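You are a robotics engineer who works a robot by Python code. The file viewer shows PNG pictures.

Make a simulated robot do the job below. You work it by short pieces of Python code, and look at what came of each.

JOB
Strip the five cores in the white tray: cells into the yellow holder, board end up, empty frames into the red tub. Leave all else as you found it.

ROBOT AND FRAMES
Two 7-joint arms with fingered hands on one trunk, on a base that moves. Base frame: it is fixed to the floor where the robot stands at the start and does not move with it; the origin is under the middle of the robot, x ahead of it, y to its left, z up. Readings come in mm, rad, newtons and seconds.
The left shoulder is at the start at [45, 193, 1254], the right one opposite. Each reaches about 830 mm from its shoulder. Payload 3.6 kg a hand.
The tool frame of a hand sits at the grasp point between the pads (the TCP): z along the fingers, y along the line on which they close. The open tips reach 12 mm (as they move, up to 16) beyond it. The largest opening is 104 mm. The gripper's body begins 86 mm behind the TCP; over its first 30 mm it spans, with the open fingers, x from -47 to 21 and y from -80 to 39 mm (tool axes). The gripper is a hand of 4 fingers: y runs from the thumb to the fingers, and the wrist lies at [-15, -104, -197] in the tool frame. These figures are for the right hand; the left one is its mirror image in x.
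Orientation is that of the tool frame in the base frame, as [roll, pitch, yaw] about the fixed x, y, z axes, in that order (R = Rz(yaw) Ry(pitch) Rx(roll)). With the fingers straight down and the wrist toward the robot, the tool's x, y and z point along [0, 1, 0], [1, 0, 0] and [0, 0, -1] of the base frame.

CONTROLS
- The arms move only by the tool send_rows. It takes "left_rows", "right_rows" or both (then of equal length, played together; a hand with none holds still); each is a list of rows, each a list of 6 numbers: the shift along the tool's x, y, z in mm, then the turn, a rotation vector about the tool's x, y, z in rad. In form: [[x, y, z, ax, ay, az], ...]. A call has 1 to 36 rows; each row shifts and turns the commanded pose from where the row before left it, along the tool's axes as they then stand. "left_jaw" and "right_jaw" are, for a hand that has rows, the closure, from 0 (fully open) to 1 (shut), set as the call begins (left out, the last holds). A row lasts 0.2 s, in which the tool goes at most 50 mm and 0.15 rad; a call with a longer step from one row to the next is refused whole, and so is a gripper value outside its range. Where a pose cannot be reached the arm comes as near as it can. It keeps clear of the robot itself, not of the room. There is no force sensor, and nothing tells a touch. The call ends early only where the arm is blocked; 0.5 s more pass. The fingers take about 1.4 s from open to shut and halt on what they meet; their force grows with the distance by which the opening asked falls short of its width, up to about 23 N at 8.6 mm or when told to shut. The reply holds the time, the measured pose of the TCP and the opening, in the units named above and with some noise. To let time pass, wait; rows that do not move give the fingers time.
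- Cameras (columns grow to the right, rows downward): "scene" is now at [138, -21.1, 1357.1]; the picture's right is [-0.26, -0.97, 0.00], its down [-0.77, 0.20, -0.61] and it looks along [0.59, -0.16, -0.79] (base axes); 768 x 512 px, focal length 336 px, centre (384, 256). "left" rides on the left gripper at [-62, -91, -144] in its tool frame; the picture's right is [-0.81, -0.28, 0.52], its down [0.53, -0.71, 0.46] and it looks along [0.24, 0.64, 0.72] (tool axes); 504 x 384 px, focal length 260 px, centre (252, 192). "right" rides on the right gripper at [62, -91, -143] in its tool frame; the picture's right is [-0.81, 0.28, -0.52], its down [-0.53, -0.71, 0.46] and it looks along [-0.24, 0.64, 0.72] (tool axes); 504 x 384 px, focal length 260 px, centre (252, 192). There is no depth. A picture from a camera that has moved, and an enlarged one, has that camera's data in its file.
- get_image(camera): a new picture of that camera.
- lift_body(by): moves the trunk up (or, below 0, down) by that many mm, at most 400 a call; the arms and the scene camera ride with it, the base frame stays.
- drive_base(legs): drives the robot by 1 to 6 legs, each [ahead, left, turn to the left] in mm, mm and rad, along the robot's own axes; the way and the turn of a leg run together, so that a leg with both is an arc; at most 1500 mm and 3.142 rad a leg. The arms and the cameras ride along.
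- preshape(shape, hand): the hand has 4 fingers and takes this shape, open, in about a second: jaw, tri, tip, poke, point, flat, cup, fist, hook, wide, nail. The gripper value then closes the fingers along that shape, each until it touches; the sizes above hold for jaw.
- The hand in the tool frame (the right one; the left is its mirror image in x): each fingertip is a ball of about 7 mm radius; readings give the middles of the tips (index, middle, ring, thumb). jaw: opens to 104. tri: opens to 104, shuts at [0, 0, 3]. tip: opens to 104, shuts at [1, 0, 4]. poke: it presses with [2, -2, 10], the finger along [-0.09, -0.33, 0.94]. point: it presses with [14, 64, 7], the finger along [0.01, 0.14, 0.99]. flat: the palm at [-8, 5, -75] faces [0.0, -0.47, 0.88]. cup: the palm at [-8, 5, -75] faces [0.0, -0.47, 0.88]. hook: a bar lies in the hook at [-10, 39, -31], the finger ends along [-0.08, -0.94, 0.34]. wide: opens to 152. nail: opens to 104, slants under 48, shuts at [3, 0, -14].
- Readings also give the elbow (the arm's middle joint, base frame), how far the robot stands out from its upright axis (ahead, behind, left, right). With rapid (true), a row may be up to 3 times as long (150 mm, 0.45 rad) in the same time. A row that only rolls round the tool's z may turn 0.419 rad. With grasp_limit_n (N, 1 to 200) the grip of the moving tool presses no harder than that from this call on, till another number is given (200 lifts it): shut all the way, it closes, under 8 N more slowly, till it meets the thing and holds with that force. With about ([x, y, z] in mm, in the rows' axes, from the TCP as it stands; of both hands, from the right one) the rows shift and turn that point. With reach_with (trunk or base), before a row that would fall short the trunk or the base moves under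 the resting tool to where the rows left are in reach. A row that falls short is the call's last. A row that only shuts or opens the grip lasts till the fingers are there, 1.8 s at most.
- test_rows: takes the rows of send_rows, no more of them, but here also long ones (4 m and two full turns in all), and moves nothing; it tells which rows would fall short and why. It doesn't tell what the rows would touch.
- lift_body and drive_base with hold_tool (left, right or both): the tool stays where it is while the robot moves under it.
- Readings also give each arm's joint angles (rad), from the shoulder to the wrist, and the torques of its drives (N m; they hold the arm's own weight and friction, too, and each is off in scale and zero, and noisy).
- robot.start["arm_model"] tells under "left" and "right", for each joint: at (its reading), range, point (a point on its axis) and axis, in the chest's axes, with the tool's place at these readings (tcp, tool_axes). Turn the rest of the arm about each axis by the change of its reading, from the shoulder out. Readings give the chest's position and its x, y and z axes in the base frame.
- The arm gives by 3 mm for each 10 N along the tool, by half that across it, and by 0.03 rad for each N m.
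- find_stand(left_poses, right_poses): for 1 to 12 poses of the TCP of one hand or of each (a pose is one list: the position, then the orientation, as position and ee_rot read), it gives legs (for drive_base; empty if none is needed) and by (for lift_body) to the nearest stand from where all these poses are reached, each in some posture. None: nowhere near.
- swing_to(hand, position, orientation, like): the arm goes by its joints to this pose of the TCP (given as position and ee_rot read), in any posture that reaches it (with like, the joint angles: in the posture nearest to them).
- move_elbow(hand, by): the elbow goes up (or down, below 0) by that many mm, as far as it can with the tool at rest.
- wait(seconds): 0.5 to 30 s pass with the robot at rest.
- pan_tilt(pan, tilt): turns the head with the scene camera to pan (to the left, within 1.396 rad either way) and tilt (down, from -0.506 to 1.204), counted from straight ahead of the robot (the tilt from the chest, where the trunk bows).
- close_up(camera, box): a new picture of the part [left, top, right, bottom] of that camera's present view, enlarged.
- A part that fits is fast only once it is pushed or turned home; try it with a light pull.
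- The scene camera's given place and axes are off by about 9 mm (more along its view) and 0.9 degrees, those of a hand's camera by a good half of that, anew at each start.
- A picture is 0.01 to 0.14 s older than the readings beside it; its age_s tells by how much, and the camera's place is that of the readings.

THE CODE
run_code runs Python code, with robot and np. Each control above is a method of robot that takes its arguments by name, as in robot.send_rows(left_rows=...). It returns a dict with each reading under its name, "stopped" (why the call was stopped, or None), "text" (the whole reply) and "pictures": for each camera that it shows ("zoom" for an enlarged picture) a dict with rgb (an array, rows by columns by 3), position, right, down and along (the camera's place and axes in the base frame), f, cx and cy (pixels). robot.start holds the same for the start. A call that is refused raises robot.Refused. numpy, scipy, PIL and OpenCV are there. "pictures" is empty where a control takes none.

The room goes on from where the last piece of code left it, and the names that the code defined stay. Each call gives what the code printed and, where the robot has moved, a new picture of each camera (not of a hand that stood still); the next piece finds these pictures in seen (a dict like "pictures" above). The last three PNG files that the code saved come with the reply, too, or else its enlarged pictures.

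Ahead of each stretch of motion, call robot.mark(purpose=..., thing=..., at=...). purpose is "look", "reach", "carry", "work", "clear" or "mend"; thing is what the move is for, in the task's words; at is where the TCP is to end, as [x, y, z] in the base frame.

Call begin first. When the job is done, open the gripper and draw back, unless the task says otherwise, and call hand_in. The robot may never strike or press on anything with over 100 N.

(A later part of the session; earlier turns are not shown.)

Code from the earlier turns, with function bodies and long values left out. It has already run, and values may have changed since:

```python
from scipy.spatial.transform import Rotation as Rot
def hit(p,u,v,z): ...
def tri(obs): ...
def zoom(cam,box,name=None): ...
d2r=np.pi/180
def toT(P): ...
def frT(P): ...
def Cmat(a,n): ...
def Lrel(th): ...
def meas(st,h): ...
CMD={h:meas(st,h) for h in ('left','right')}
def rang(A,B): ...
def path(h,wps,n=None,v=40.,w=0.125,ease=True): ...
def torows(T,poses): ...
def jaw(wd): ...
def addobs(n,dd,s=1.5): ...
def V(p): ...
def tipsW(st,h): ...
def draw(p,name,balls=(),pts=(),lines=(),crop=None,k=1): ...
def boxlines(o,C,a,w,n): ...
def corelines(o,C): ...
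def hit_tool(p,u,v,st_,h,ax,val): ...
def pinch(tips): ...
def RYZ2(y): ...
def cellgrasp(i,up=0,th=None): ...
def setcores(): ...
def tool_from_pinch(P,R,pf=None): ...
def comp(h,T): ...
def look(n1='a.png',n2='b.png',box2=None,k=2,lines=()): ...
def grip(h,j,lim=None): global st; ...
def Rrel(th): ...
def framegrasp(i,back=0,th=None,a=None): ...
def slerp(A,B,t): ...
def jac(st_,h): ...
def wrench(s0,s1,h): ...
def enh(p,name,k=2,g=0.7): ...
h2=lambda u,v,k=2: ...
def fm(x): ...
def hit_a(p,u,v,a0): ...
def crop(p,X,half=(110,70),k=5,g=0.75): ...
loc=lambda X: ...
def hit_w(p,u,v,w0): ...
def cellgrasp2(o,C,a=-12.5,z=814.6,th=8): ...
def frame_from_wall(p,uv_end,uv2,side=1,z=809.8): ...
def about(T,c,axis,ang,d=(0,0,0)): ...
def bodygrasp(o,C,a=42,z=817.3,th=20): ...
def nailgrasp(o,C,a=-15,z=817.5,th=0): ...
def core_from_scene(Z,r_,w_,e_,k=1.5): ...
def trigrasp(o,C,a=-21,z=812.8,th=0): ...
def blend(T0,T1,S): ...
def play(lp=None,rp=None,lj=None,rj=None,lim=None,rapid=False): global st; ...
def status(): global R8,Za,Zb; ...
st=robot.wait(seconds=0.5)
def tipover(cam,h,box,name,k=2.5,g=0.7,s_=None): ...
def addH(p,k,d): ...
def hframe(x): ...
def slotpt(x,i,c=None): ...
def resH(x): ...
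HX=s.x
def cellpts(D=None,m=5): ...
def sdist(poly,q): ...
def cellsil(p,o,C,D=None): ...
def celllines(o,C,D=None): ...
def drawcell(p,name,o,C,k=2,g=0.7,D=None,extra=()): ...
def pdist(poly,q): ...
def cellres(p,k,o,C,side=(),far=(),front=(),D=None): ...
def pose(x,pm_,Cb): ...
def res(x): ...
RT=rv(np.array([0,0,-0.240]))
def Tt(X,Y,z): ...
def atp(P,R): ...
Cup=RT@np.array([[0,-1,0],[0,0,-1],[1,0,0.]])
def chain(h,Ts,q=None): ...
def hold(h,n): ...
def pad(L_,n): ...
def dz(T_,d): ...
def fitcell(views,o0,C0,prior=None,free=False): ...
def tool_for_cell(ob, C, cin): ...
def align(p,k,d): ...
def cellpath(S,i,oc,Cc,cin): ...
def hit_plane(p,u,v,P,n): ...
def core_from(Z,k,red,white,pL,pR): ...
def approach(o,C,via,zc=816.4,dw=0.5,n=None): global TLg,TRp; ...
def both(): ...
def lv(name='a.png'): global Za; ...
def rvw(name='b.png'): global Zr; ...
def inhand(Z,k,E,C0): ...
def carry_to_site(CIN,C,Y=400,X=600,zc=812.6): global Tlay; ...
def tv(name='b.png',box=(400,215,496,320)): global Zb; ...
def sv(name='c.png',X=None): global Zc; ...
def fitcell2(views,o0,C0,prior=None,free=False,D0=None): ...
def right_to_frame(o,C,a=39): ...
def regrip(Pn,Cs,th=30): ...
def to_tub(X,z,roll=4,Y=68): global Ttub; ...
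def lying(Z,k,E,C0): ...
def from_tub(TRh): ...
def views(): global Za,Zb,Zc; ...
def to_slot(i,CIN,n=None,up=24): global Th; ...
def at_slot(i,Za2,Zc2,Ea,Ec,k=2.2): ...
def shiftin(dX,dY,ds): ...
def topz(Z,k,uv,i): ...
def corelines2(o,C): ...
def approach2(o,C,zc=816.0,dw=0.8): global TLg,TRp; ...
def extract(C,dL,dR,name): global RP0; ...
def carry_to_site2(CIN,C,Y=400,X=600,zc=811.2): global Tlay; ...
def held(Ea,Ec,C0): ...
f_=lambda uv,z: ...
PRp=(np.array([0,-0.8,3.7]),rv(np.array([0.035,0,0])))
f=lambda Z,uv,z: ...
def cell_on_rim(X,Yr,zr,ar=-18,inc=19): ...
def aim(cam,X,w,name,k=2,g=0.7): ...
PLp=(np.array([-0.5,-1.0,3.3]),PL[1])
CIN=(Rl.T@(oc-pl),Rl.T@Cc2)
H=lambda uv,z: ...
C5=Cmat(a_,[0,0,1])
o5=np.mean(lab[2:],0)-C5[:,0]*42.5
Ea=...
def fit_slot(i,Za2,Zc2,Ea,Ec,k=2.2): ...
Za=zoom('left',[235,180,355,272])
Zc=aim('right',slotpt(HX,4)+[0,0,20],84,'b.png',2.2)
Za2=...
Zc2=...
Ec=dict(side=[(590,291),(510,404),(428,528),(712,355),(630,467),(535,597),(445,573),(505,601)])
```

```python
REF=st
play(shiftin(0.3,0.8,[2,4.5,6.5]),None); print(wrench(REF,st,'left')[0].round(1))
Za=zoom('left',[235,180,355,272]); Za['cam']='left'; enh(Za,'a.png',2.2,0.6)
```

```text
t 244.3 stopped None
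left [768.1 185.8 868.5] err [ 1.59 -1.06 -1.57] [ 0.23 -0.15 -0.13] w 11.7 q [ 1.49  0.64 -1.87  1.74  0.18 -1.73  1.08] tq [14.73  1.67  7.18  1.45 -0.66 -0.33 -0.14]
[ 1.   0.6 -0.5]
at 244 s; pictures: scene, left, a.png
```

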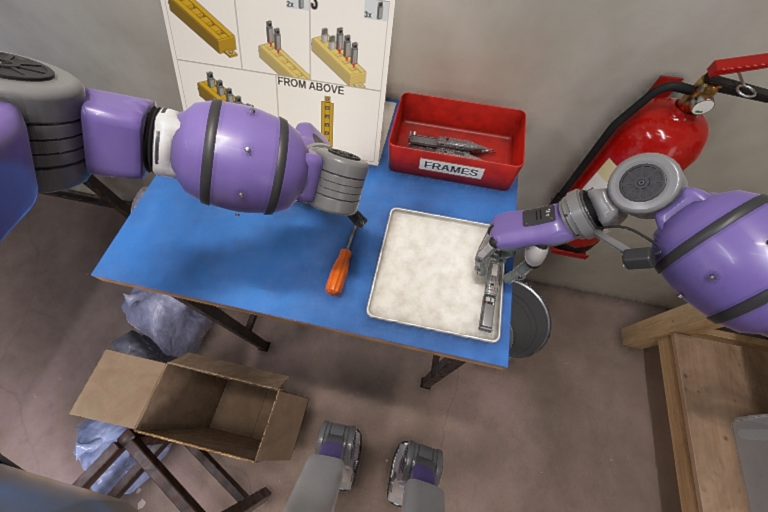

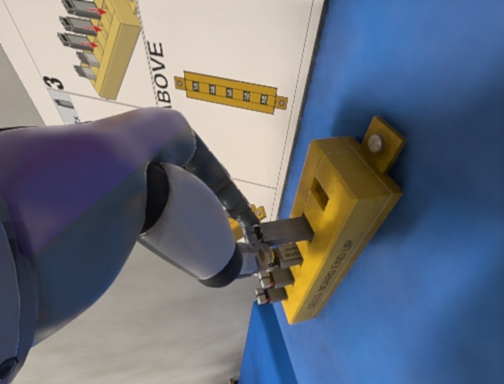

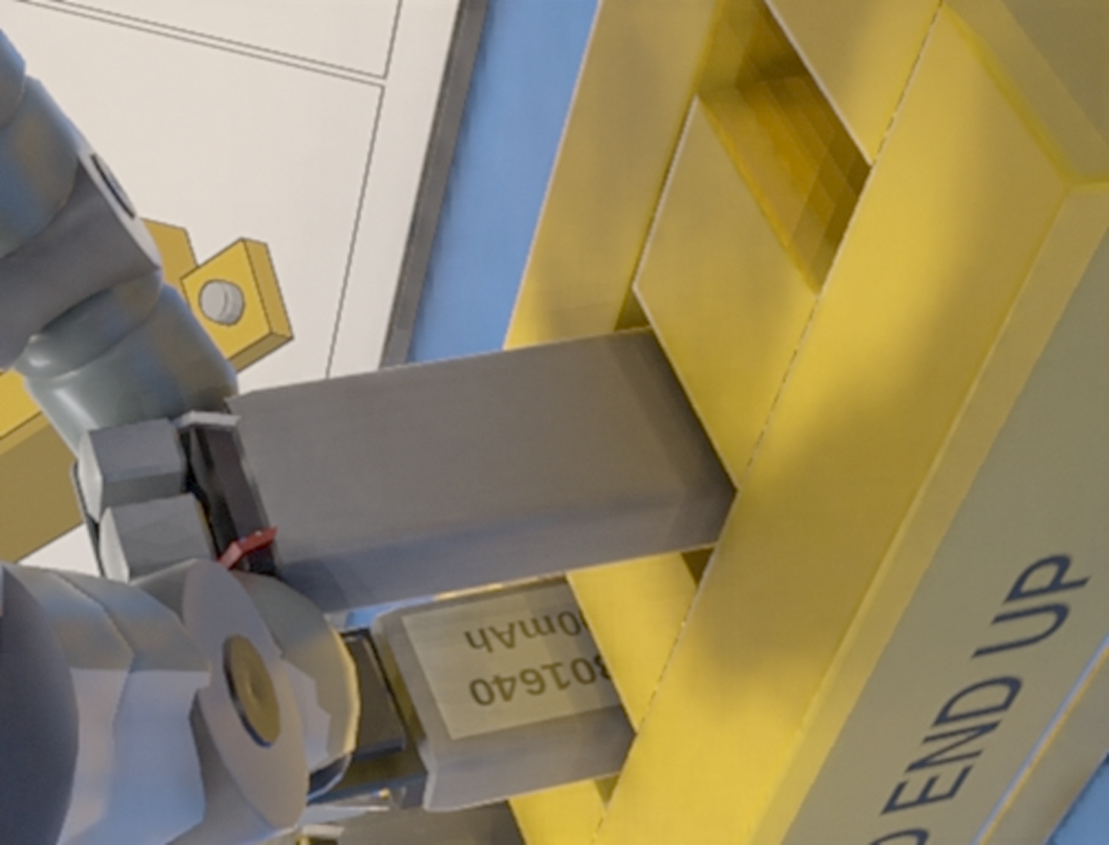

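```python
play(shiftin(0,0,[4,9,12]),None); print(wrench(REF,st,'left')[0].round(1))
robot.mark(purpose='clear',thing='the cell in slot 4',at=[float(x) for x in CMD['left'][0]])
play(hold('left',2),None,lj=jaw(24))
Za=zoom('left',[215,170,355,276]); Za['cam']='left'; enh(Za,'a.png',2,0.6)
Zr=zoom('right',[130,205,280,319]); Zr['cam']='right'
Ls=corelines2(o5,C5)+[(Tt(500,-49.3,814),Tt(680,-47.6,814)),(Tt(500,-51.3,814),Tt(680,-49.9,814))]
draw(Zr,'b.png',lines=Ls,balls=[(t,7) for t in tipsW(st,'right')[[0,3]]],k=2.4)
print(toT(tipsW(st,'right')[0]).round(1),toT(tipsW(st,'right')[3]).round(1))
Zs=aim('scene',Tt(580,-35,818),90,'c.png',1.5); draw(Zs,'c.png',lines=Ls,balls=[(t,7) for t in tipsW(st,'right')[[0,3]]],k=1.5)
```

```text
t 245.1 stopped None
left [767.9 185.7 856.4] err [ 1.39 -1.16 -1.67] [ 0.25 -0.05 -0.11] w 10.2 q [ 1.46  0.63 -1.87  1.7   0.17 -1.71  1.09] tq [14.91  1.66  6.84  1.03 -0.77 -0.34 -0.1 ]
[-0.2  0.2  0.1]
t 246.8 stopped None
left [767.9 185.8 856.6] err [ 1.39 -1.06 -1.47] [ 0.23 -0.15 -0.13] w 23.7 q [ 1.46  0.63 -1.87  1.7   0.17 -1.71  1.09] tq [14.61  1.84  6.79  1.02 -0.71 -0.36 -0.15]
[583.2  -7.2 842.5] [580.8 -50.3 842.3]
at 247 s; pictures: scene, left, a.png, b.png, c.png
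```

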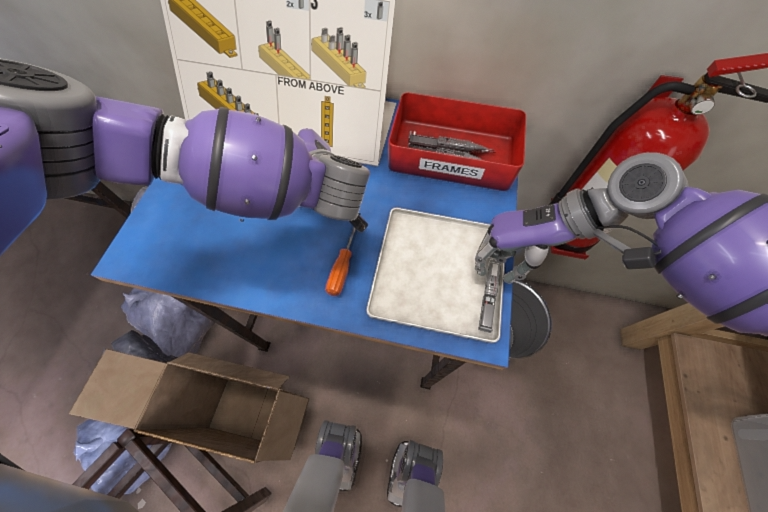

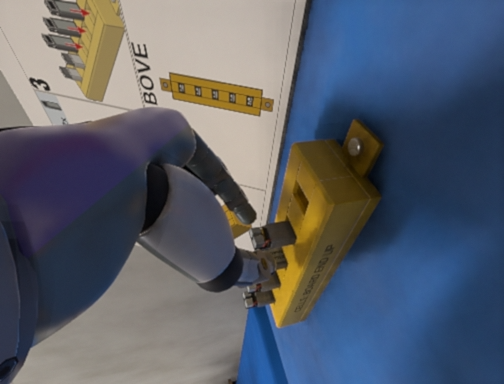

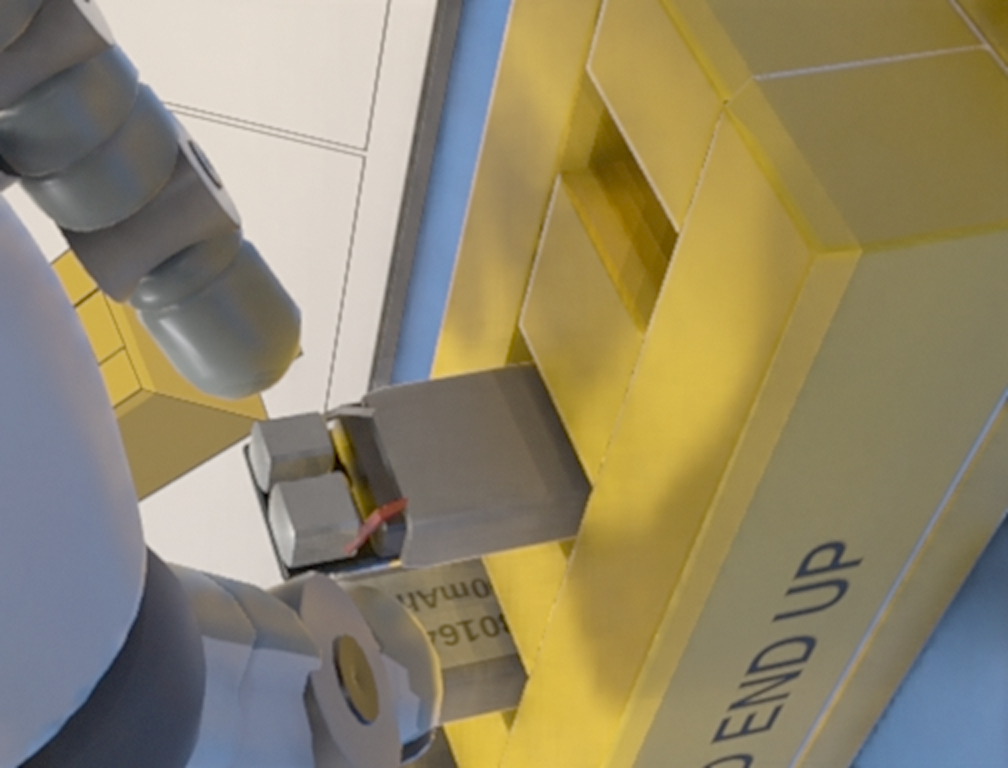

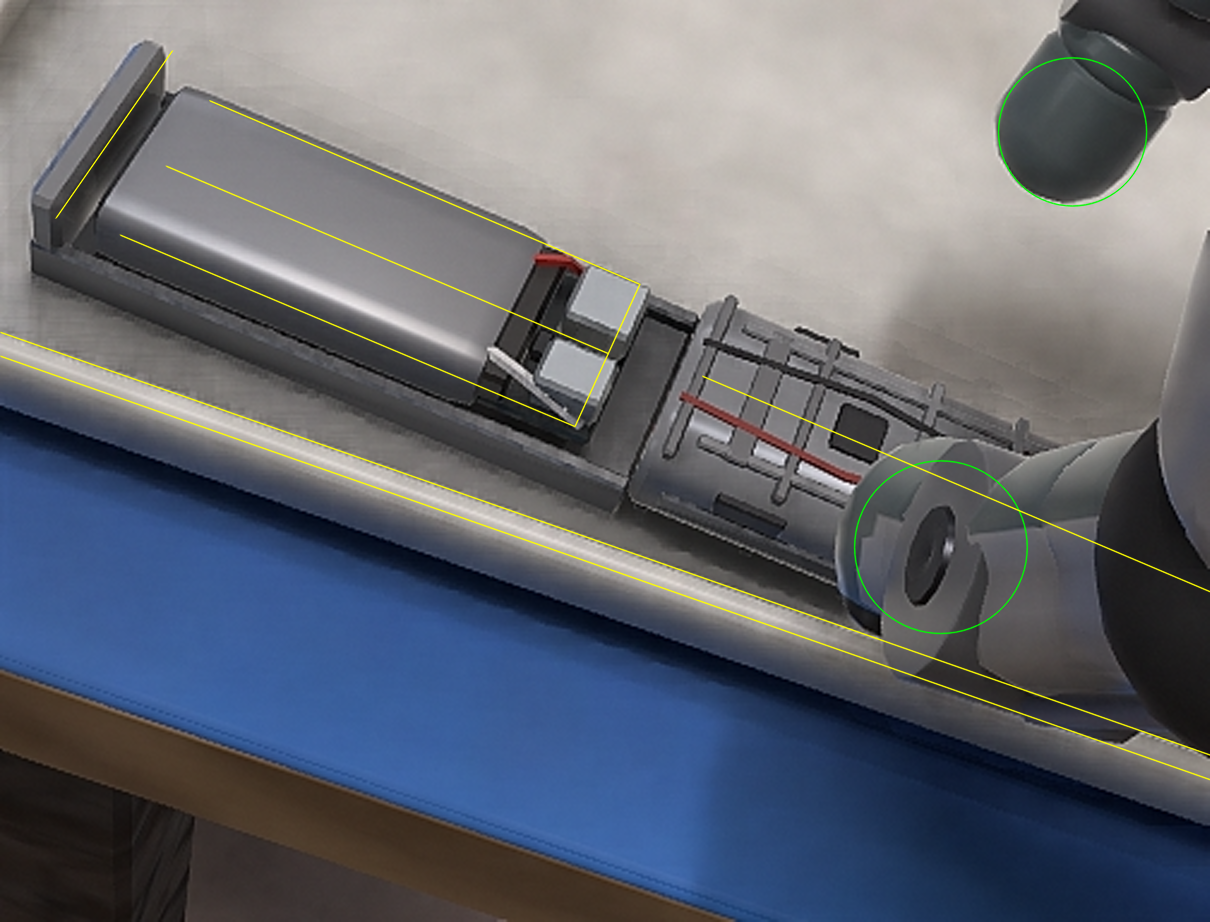

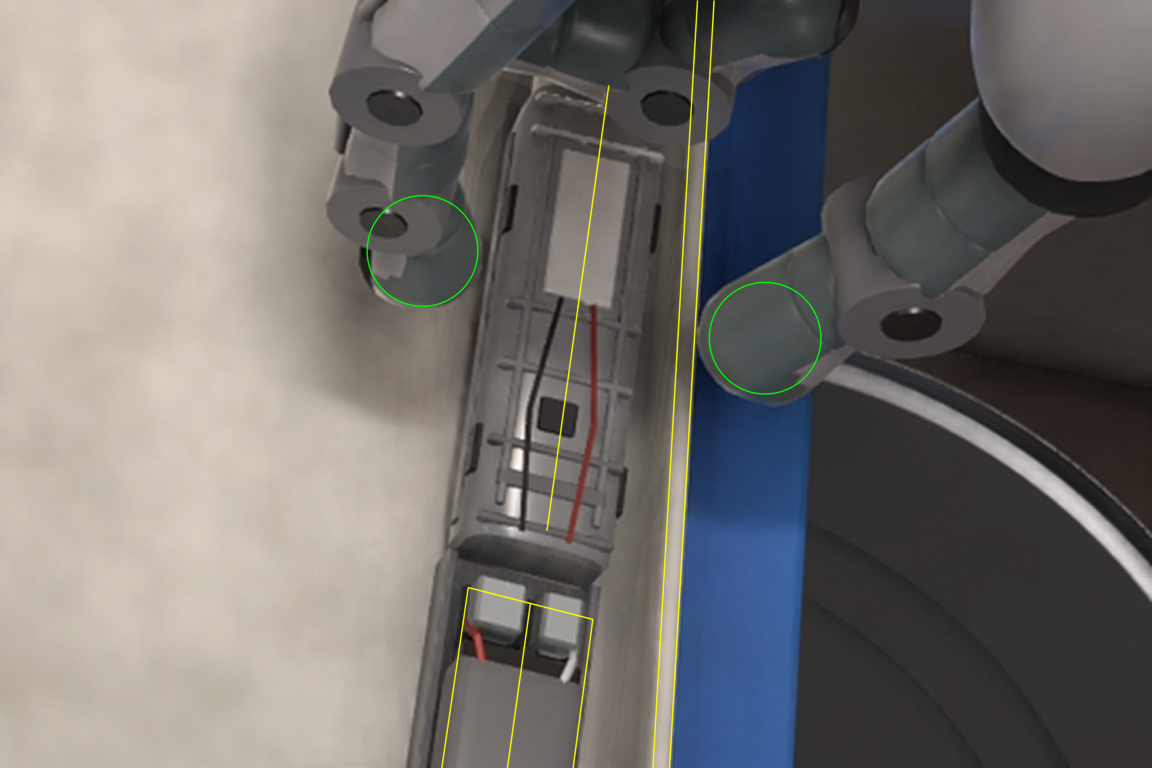

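```python
th_=tipsW(st,'right')[3]; R0_=CMD['right']; X5=toT(o5+C5@[21,0,0])[0]
rp=[(R0_[0]+Tt(X5,Y,z)-th_,R0_[1]) for Y,z in [(-50,836),(-49.5,827),(-47.5,824),(-44.5,822.3),(-41,819.3),(-37,816),(-32,815),(-28.5,815),(-27.5,815)]]
rp[0]=(rp[0][0]+Tt(4,0,0),rp[0][1])
o5e=o5+Tt(0,22,0)
TLg=cellgrasp2(o5e,C5,-3,816,-20); TLw=(TLg[0]+C5@np.array([-16,62,52]),TLg[1]); L0_=CMD['left']; p0=toT(L0_[0]); p1=toT(TLg[0])
wl=[(L0_[0]+Tt(-2,-16,22),slerp(L0_[1],TLg[1],0.02)),(Tt(p0[0]*.68+p1[0]*.32,p0[1]*.7+p1[1]*.3,902),slerp(L0_[1],TLg[1],0.4)),TLw]
lp,rows=path('left',wl,v=42,w=0.13); n=len(lp); print(n)
chain('left',wl+[TLg])
print(robot.test_rows(left_rows=rows,right_rows=torows(CMD['right'],pad(rp,n)))['text'][:60])
for T_ in lp: print(toT(T_[0]).round(0),'Lcam',toT(T_[0]+T_[1]@[-62,-91,-144]).round(0),'knuckle',toT(T_[0]+T_[1]@[20,45,-60]).round(0),'wrist',toT(T_[0]+T_[1]@[15,-104,-197]).round(0))
print('R knuckle',toT(rp[-1][0]+rp[-1][1]@[10,50,-50]).round(0),'Rcam',toT(rp[-1][0]+rp[-1][1]@[62,-91,-143]).round(0))
```

```text
16
left [698. 348. 880.] err 0.0 margin 0.27 [ 1.57  0.62 -1.95  1.78  0.26 -1.73  1.13] elbow [ 500.  445. 1156.]
left [650. 253. 902.] err 0.0 margin 0.32 [ 1.24  0.82 -1.5   2.19  0.11 -1.46  0.54] elbow [ 435.  494. 1110.]
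left [533.  53. 873.] err 0.0 margin 0.34 [ 1.04  0.63 -1.36  2.17  0.64 -0.94 -0.27] elbow [ 427.  448. 1053.]
left [546.  -9. 821.] err 0.0 margin 0.62 [ 0.88  0.38 -1.28  1.9   0.55 -0.94 -0.42] elbow [ 410.  378. 1002.]
every row is in reach
left fingertips at the last pose, as n
[699. 353. 876.] Lcam [601. 205. 915.] knuckle [741. 316. 930.] wrist [ 587.  211. 1008.]
[694. 335. 886.] Lcam [585. 197. 930.] knuckle [735. 296. 939.] wrist [ 574.  206. 1024.]
[687. 317. 892.] Lcam [564. 193. 945.] knuckle [725. 275. 946.] wrist [ 558.  207. 1038.]
[678. 300. 897.] Lcam [544. 193. 957.] knuckle [713. 256. 951.] wrist [ 542.  209. 1050.]
[668. 283. 900.] Lcam [525. 193. 968.] knuckle [699. 237. 954.] wrist [ 529.  213. 1060.]
[657. 265. 902.] Lcam [508. 194. 976.] knuckle [685. 217. 956.] wrist [ 517.  216. 1068.]
[646. 246. 902.] Lcam [493. 194. 984.] knuckle [671. 196. 957.] wrist [ 507.  217. 1074.]
[635. 225. 901.] Lcam [480. 193. 989.] knuckle [656. 175. 957.] wrist [ 499.  217. 1079.]
[623. 203. 900.] Lcam [468. 192. 994.] knuckle [640. 153. 957.] wrist [ 493.  216. 1082.]
[610. 181. 898.] Lcam [458. 190. 997.] knuckle [623. 130. 956.] wrist [ 489.  213. 1083.]
[597. 158. 895.] Lcam [450. 186. 999.] knuckle [605. 107. 954.] wrist [ 486.  209. 1083.]
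[582. 133. 892.] Lcam [444. 181. 998.] knuckle [587.  84. 951.] wrist [ 485.  202. 1081.]
[567. 108. 887.] Lcam [439. 175. 996.] knuckle [569.  61. 948.] wrist [ 485.  193. 1076.]
[551.  83. 881.] Lcam [435. 166. 992.] knuckle [550.  37. 943.] wrist [ 486.  181. 1070.]
[539.  63. 875.] Lcam [433. 158. 987.] knuckle [535.  18. 939.] wrist [ 487.  170. 1064.]
[533.  53. 873.] Lcam [432. 154. 985.] knuckle [528.  10. 937.] wrist [ 487.  165. 1061.]
R knuckle [577.  42. 871.] Rcam [ 541. -100.  969.]
at 247 s; pictures: scene
```

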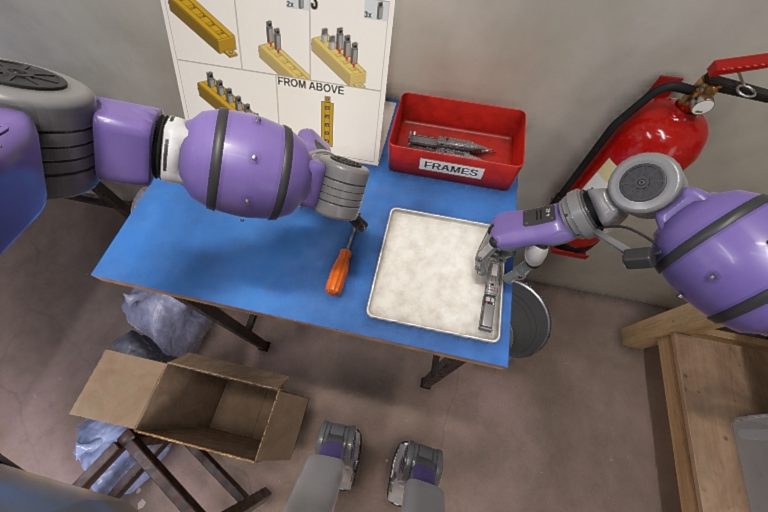

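```python
wl=[wl[0],(Tt(630,253,902),wl[1][1]),(Tt(545,130,890),slerp(L0_[1],TLg[1],0.85)),TLw]
lp,rows=path('left',wl,v=42,w=0.13); n=len(lp)
print(n,robot.test_rows(left_rows=rows,right_rows=torows(CMD['right'],pad(rp,n)))['text'][:30])
robot.mark(purpose='work',thing='slide core 5 away from the tray rim',at=[float(x) for x in rp[-1][0]])
play(lp,pad(rp,n))
print(toT(tipsW(st,'right')[0]).round(1),toT(tipsW(st,'right')[3]).round(1))
Zr=zoom('right',[130,170,320,314]); Zr['cam']='right'; enh(Zr,'b.png',2,0.8)
Za=aim('left',o5e+[0,0,14],130,'a.png')
```

```text
16 every row is in reach
left fin
t 250.7 stopped None
left [529.6 -75.1 870.3] err [-0.78  0.4  -2.32] [ 0.2  -0.16 -0.21] w 23.6 q [ 1.69  0.54 -2.08  2.17  0.39 -0.64  0.45] tq [13.41  0.86  6.46  2.82 -0.2   0.34 -0.19]
right [ 555.3 -142.7  819.1] err [ 1.28 -0.56  0.74] [-0.27 -0.24 -0.04] w 28.1 q [ 0.96  0.74 -1.03  1.61  1.59 -1.15 -0.91] tq [8.9  4.6  7.2  3.35 0.66 0.24 0.  ]
[573.6  15.2 815.8] [571.2 -28.  815.4]
at 251 s; pictures: scene, right, left, b.png, a.png
```

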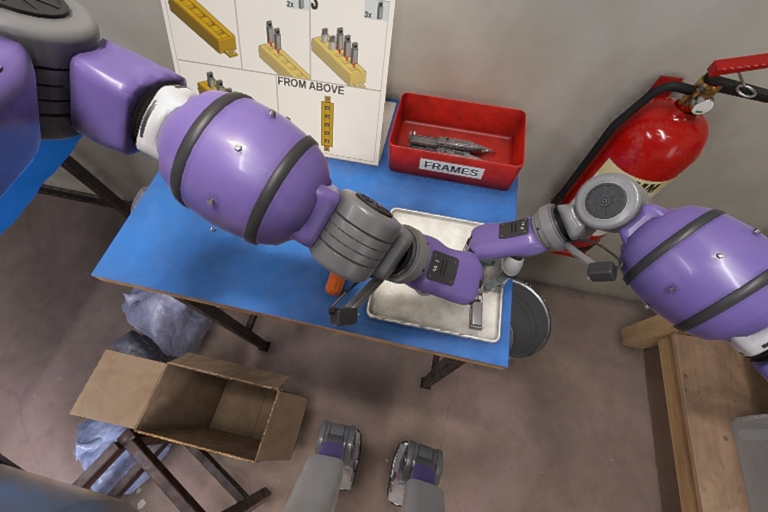

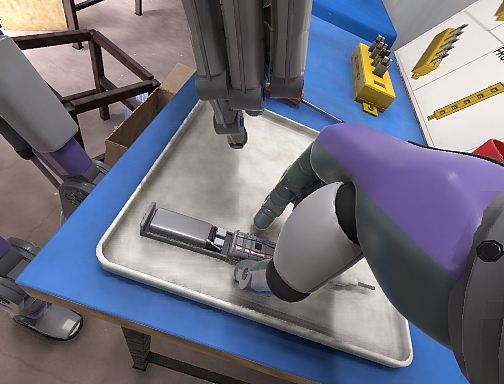

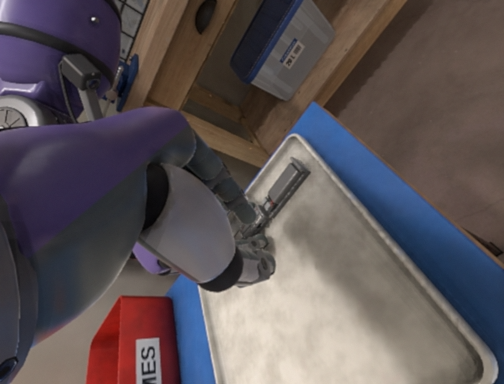

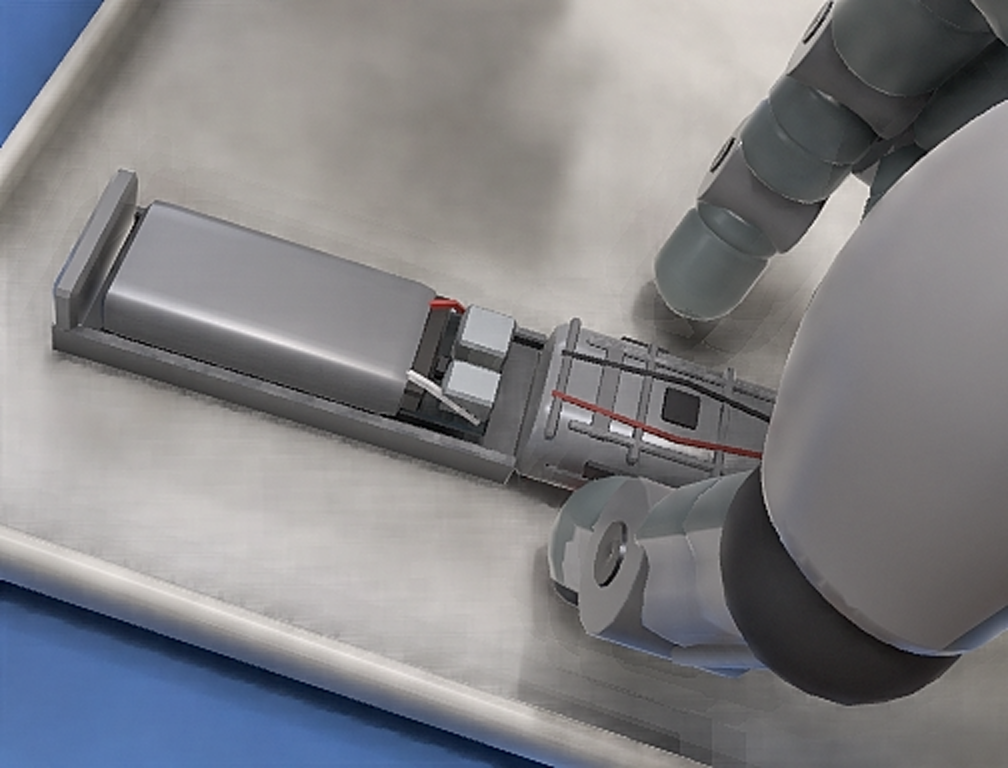

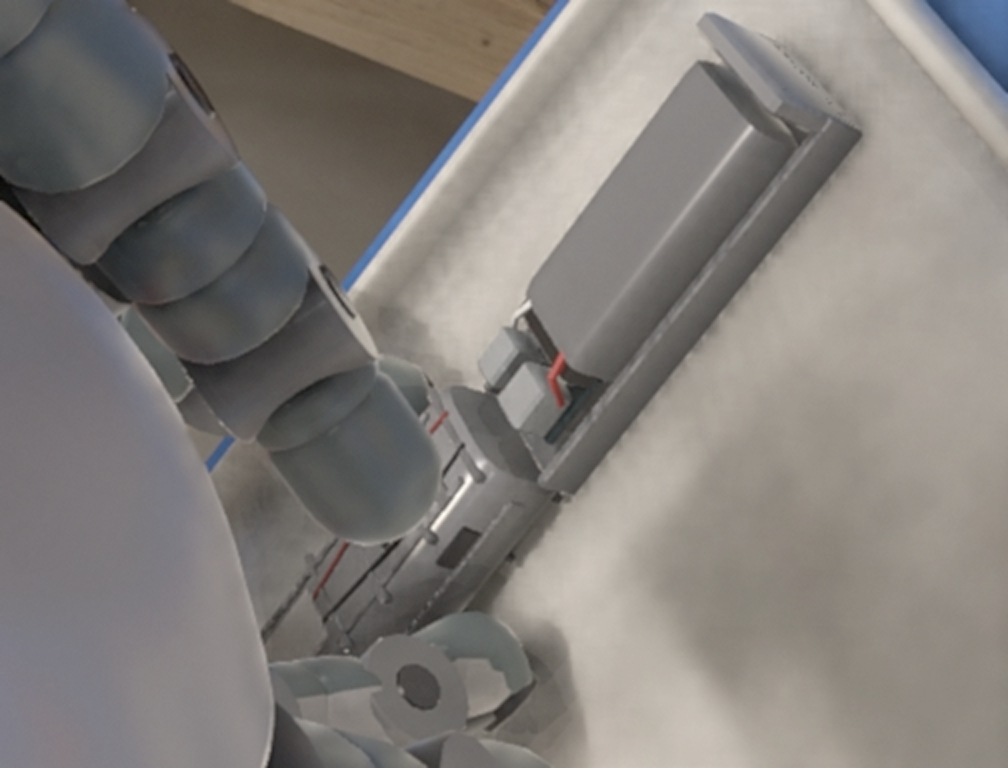

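```python
Pts=[]
for a_,b_ in [((488,329),(524,392)),((473,383),(503,352)),((127,174),(783,105)),((64,292),(707,18)),((556,394),(445,414)),((565,351),(463,446)),((432,303),(562,356))]:
    X,e=tri([(V(Zr),*h2(*a_,2)),(V(Za),*h2(*b_,2))]); Pts.append(X); print(toT(X).round(1),e,'L only',toT(hit(V(Za),*h2(*b_,2),X[2]))[:2].round(1),'R only',toT(hit(V(Zr),*h2(*a_,2),X[2]))[:2].round(1))
a_=np.mean(Pts[4:6],0)-np.mean(Pts[2:4],0); a_[2]=0; C5b=Cmat(a_,[0,0,1]); o5b=np.mean(Pts[4:6],0)-C5b[:,0]*11.2; o5b[2]=801.8
print(toT(o5b).round(1),(RT.T@C5b[:,0]).round(3),[((x-o5b)@C5b).round(1) for x in Pts])
```

```text
[547.7  -6.7 816. ] [0.4, 0.4] L only [548.1  -6.7] R only [547.4  -6.9]
[548.2 -14.6 815.6] [0.3, 0.3] L only [548.5 -14.6] R only [547.9 -14.8]
[497.8  -4.6 816.6] [0.5, 0.5] L only [498.3  -4.4] R only [497.3  -4.8]
[499.  -23.2 817.2] [0.4, 0.4] L only [499.4 -23. ] R only [498.5 -23.3]
[558.7 -13.1 817.9] [0.6, 0.6] L only [559.4 -13.1] R only [558.2 -13.4]
[558.2  -6.8 817.9] [0.6, 0.6] L only [558.8  -6.8] R only [557.7  -7.1]
[540.   -5.9 815.9] [0.7, 0.7] L only [540.7  -5.8] R only [539.4  -6.2]
[547.3 -10.7 801.8] [1.   0.06 0.  ] [array([ 0.7,  3.9, 14.2]), array([ 0.7, -4. , 13.8]), array([-49. ,   9.3,  14.8]), array([-49. ,  -9.3,  15.4]), array([11.3, -3.2, 16.1]), array([11.1,  3.2, 16.1]), array([-7. ,  5.2, 14.1])]
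at 251 s; pictures: none, as the robot has not moved
```

```python
Pq=o5b+C5b@[35,0,0]; Pq[2]=829.3; TRp=comp('right',tool_from_pinch(Pq,C5b@Rrel(22),PRp))
Pg=o5b+C5b@[-2.6,0,0]; Pg[2]=816.0; TLg=tool_from_pinch(Pg,C5b@Lrel(-20),PLp); TLg=(TLg[0]+np.array([-0.8,0.8,1.0]),TLg[1])
rp=blend(CMD['right'],TRp,[(0.25,0.35),(0.65,0.85),(1,1)])
rp[0]=(rp[0][0]+Tt(0,-1.5,0),rp[0][1])
lp,_=path('left',[(TLg[0]+C5b@np.array([-7,14,32]),slerp(CMD['left'][1],TLg[1],0.8)),dz(TLg,16)],v=24,w=0.1); lp=lp[:-1]+[dz(TLg,15),dz(TLg,7),dz(TLg,1.5),TLg]; print(len(lp))
robot.mark(purpose='reach',thing='the cell in core 5',at=[float(x) for x in TLg[0]])
play(lp[:3],rp,lj=jaw(23))
play(lp[3:],hold('right',len(lp)-3),rj=jaw(4))
OO,CC,REF=o5b,C5b,st
both(); lv('a.png'); rvw('b.png')
draw(Za,'a.png',balls=[(t,7) for t in list(tipsW(st,'left')[[0,3]])],lines=corelines2(OO,CC),k=2)
```

```text
8
t 251.7 stopped None
left [ 519.8 -125.   849.8] err [-0.49 -0.94 -3.47] [ 0.47  0.03 -0.21] w 22.4 q [ 1.56  0.38 -1.99  2.04  0.35 -0.78  0.53] tq [12.52 -0.35  7.05  3.4  -0.42  0.43 -0.13]
right [ 565.5 -145.9  833.1] err [1.91 0.23 1.09] [-0.41  0.02  0.32] w 28.1 q [ 1.07  0.62 -1.04  1.38  1.71 -1.39 -1.01] tq [10.73  4.02  6.9   3.38  0.65  0.    0.04]
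t 253.1 stopped None
left [ 525.  -142.5  817.3] err [ 0.26 -1.97 -2.99] [ 0.13 -0.01 -0.4 ] w 22.1 q [ 1.47  0.32 -1.98  1.91  0.29 -0.74  0.53] tq [13.19 -1.4   6.92  3.32 -0.33  0.32 -0.14]
right [ 565.3 -146.2  833. ] err [ 1.71 -0.07  0.99] [-0.41  0.02  0.32] w 6.1 q [ 1.07  0.62 -1.04  1.38  1.71 -1.39 -1.01] tq [10.43  3.38  7.03  3.16  0.73 -0.06  0.  ]
L [[-2.3, -20.8, 11.4], [-2.8, 15.7, 12.3]] [[0.1, 18.5, 4.8], [-0.7, -17.9, 2.8]] F [0. 0. 0.]
R [[33.7, 8.9, 28.3], [36.8, -8.7, 29.3]] [[1.7, 7.6, 4.1], [-0.7, -10.0, 1.4]] F [0. 0. 0.]
at 253 s; pictures: scene, right, left, b.png, a.png
```

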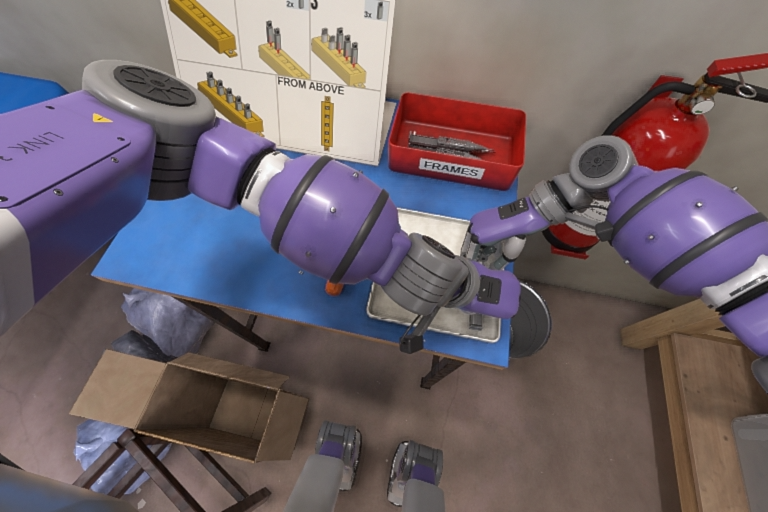

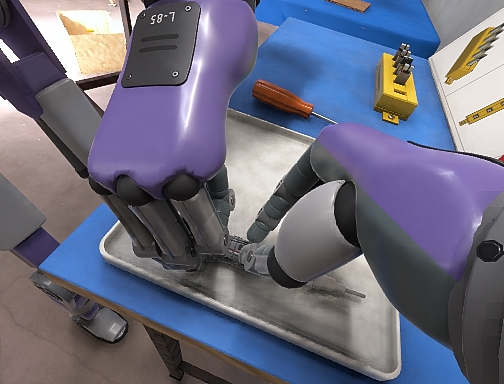

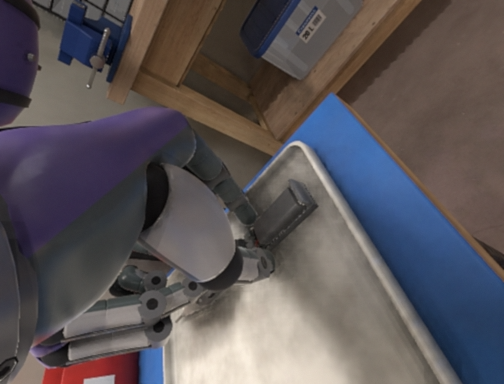

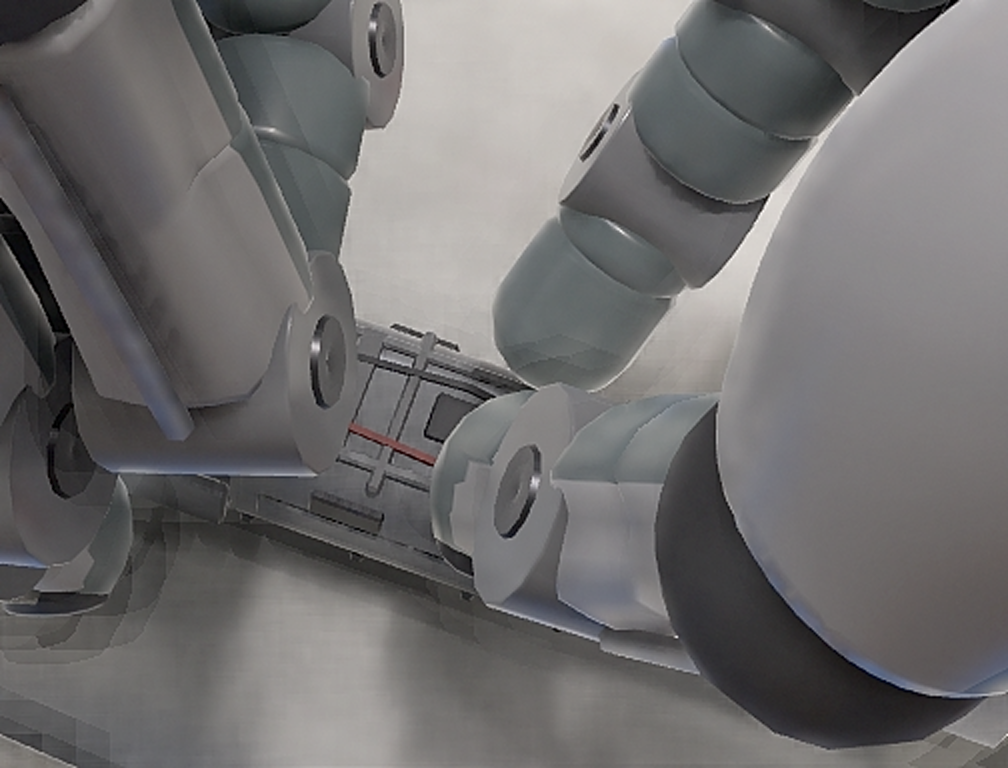

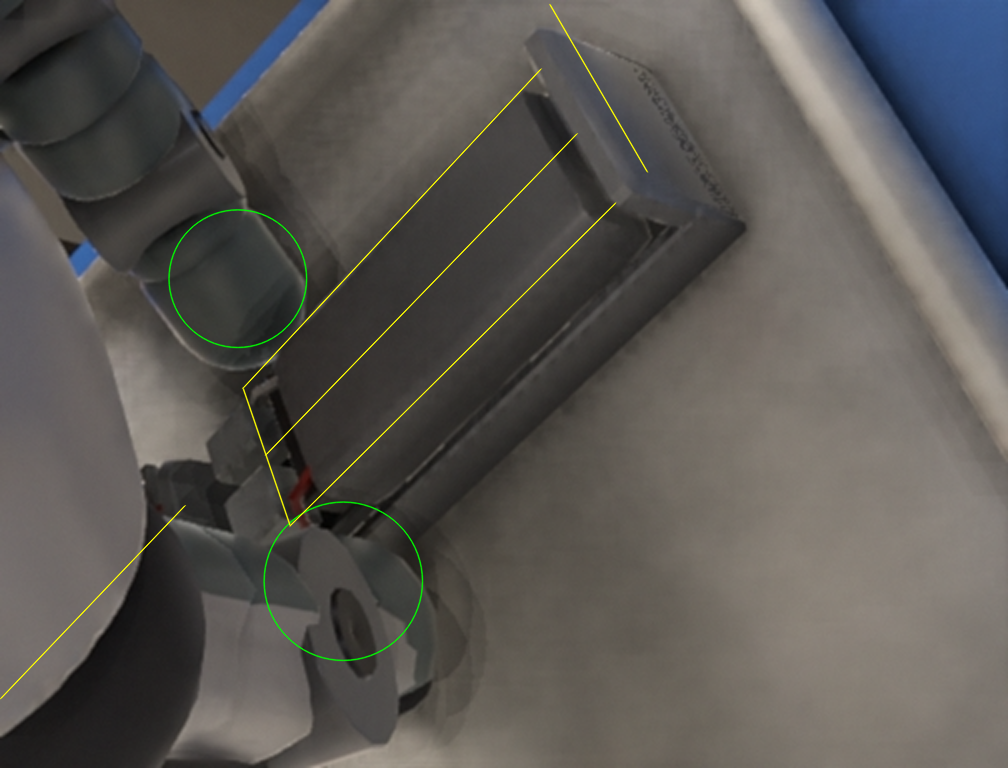

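```python
r=robot.close_up(camera='left',box=[215,175,355,281]); print([k for k in r.keys()][:30])
for i in range(3):
    r=robot.get_image(camera='left'); p=r['pictures']['left']; pl,Rl=meas(st,'left')
    A=np.stack([p['right'],p['down'],p['along']],1)
    print((Rl.T@(np.array(p['position'])-pl)).round(1),(Rl.T@A).T.round(3).tolist(),r.get('left_position'))
lv('a.png'); enh(Za,'c.png',2,0.5)
draw(Za,'a.png',balls=[(t,7) for t in list(tipsW(st,'left')[[0,3]])],lines=corelines2(OO,CC),k=2)
```

```text
['stopped', 'text', '3.60 times; it has an f, cx and cy of its own', 'pictures']
[ -61.4  -93.  -143.5] [[-0.811, -0.274, 0.517], [0.532, -0.714, 0.456], [0.245, 0.644, 0.724]] None
[ -61.4  -93.  -143.5] [[-0.811, -0.274, 0.517], [0.532, -0.714, 0.456], [0.245, 0.644, 0.724]] None
[ -61.4  -93.  -143.5] [[-0.811, -0.274, 0.517], [0.532, -0.714, 0.456], [0.245, 0.644, 0.724]] None
at 253 s; pictures: c.png, a.png
```

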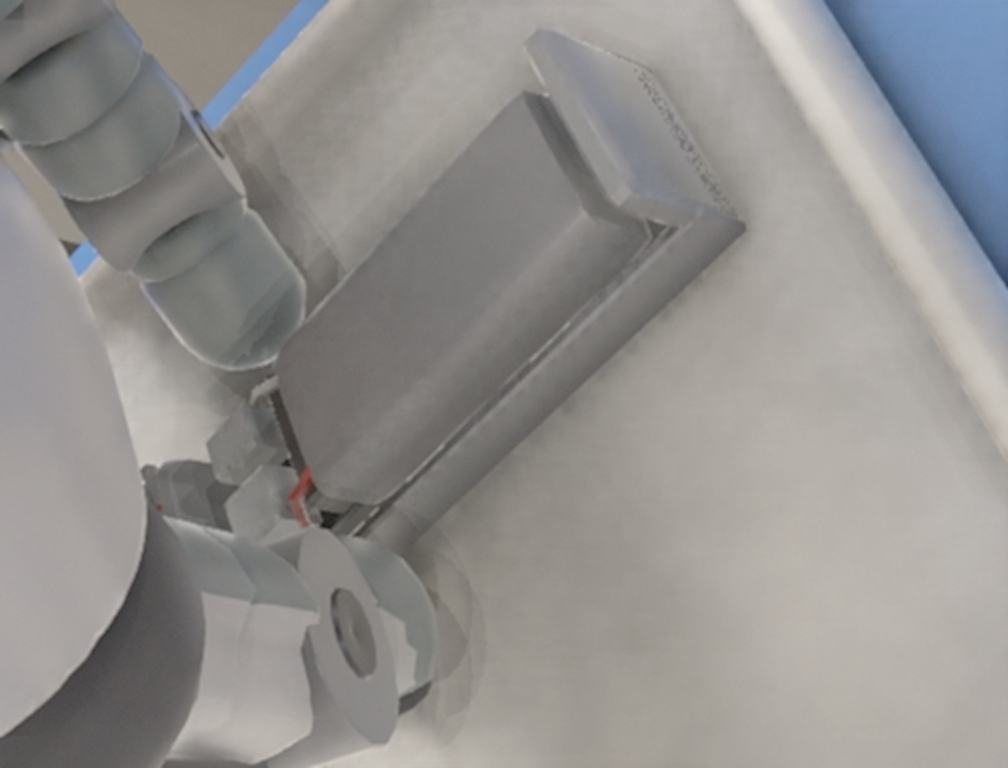

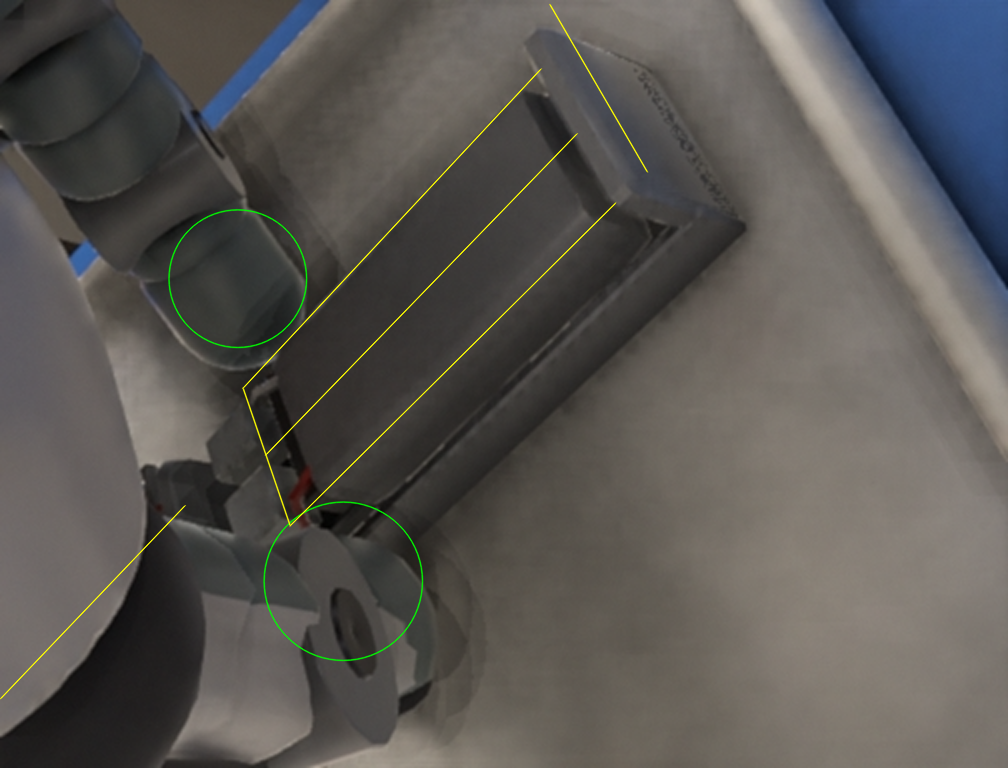

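```python
pl,Rl=meas(st,'left'); dr=Rl@np.array([0.6,-2,0.5]); tl=tipsW(st,'left')[[0,3]]+dr; print(((tl-OO)@CC).round(1))
Zr=zoom('right',[160,205,286,301]); Zr['cam']='right'
draw(Zr,'b.png',balls=[(t,7) for t in list(tl)+list(tipsW(st,'right')[[0,3]])],lines=corelines2(OO,CC)+[(OO+CC@[11.2,-8.5,16.2],OO+CC@[11.2,8.5,16.2]),(OO+CC@[21.5,-8.5,16.2],OO+CC@[21.5,8.5,16.2])],k=2)
f=lambda Z,uv,z:((hit(V(Z),*h2(*uv,2),z)-OO)@CC).round(1)
print([f(Za,uv,z) for uv,z in [((234,440),815.7),((257,495),816),((308,470),815.9),((628,192),816.8),((537,38),817)]])
```

```text
[[ -1.6 -18.8  11.1]
 [ -2.1  17.6  12. ]]
[array([ 2.8, -3.7, 13.9]), array([ 1.9,  3.4, 14.2]), array([-5. ,  5.5, 14.1]), array([-47.3,   9.4,  15. ]), array([-47.1,  -9. ,  15.2])]
at 253 s; pictures: b.png
```

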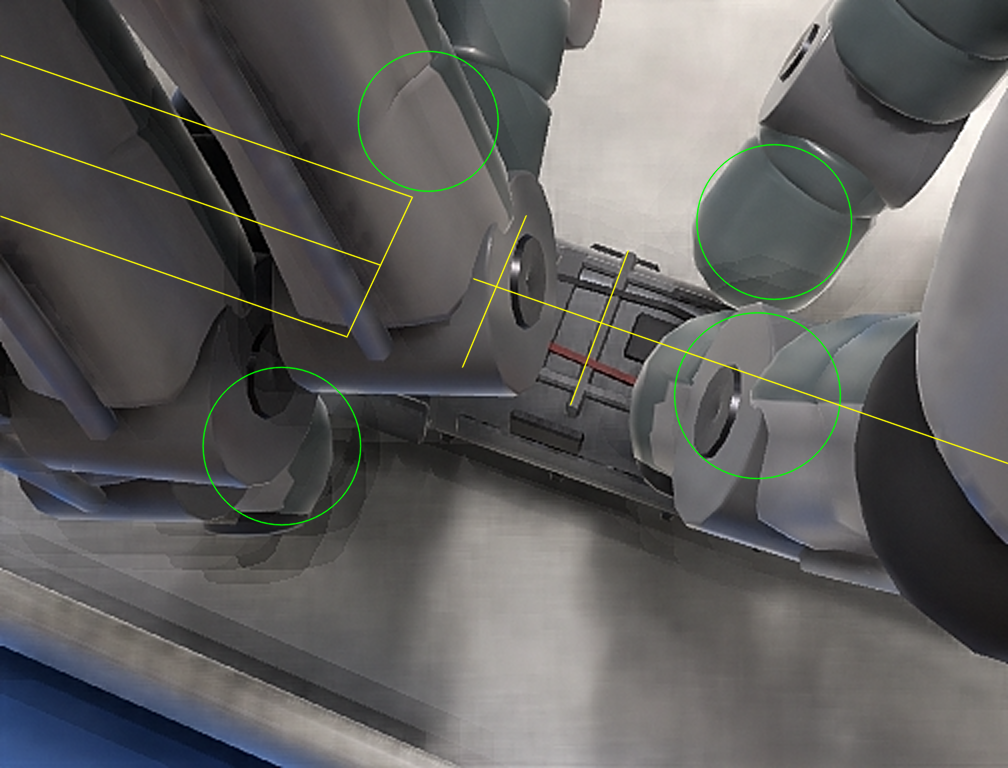

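```python
L1_=(CMD['left'][0]+C5b@np.array([1.4,0.4,0.6]),CMD['left'][1]); RP0=(CMD['right'][0]+C5b@np.array([0,0,-1.3]),CMD['right'][1])
robot.mark(purpose='work',thing='pull the cell out of core 5',at=[float(x) for x in L1_[0]+[0,0,10]])
rp=[dz(RP0,-d) for d in (0.5,1.5,5,10,15,18,18)]
play([L1_]*7,rp,lj=1.0,lim=200)
both(); lv('a.png'); enh(Za,'a.png',2,0.5); rvw('b.png')
```

```text
t 255.1 stopped None
left [ 526.1 -141.6  819.6] err [-0.08 -1.22 -1.29] [-0.06 -0.15 -0.35] w 8.6 q [ 1.48  0.32 -1.98  1.91  0.3  -0.74  0.53] tq [10.49 -1.61  4.49  3.52  0.6   0.4  -0.1 ]
right [ 570.1 -144.3  825.8] err [ 6.51  1.83 13.09] [ 0.51 -0.26  0.1 ] w 9.0 q [ 1.07  0.59 -1.04  1.34  1.72 -1.38 -1.04] tq [ 1.32  6.65 -4.01 -0.55 -2.5  -0.38 -0.43]
L [[-5.0, -11.9, 12.4], [-3.1, 12.9, 13.9]] [[-3.9, 10.7, 4.6], [-2.0, -14.1, 3.1]] F [ 2.8 -1.2  4.8]
R [[38.3, 10.4, 22.8], [35.4, 1.6, 27.1]] [[2.1, 6.4, 2.5], [6.5, -2.3, -0.8]] F [ 6.2 -1.3 27.3]
at 255 s; pictures: scene, right, left, a.png, b.png
```

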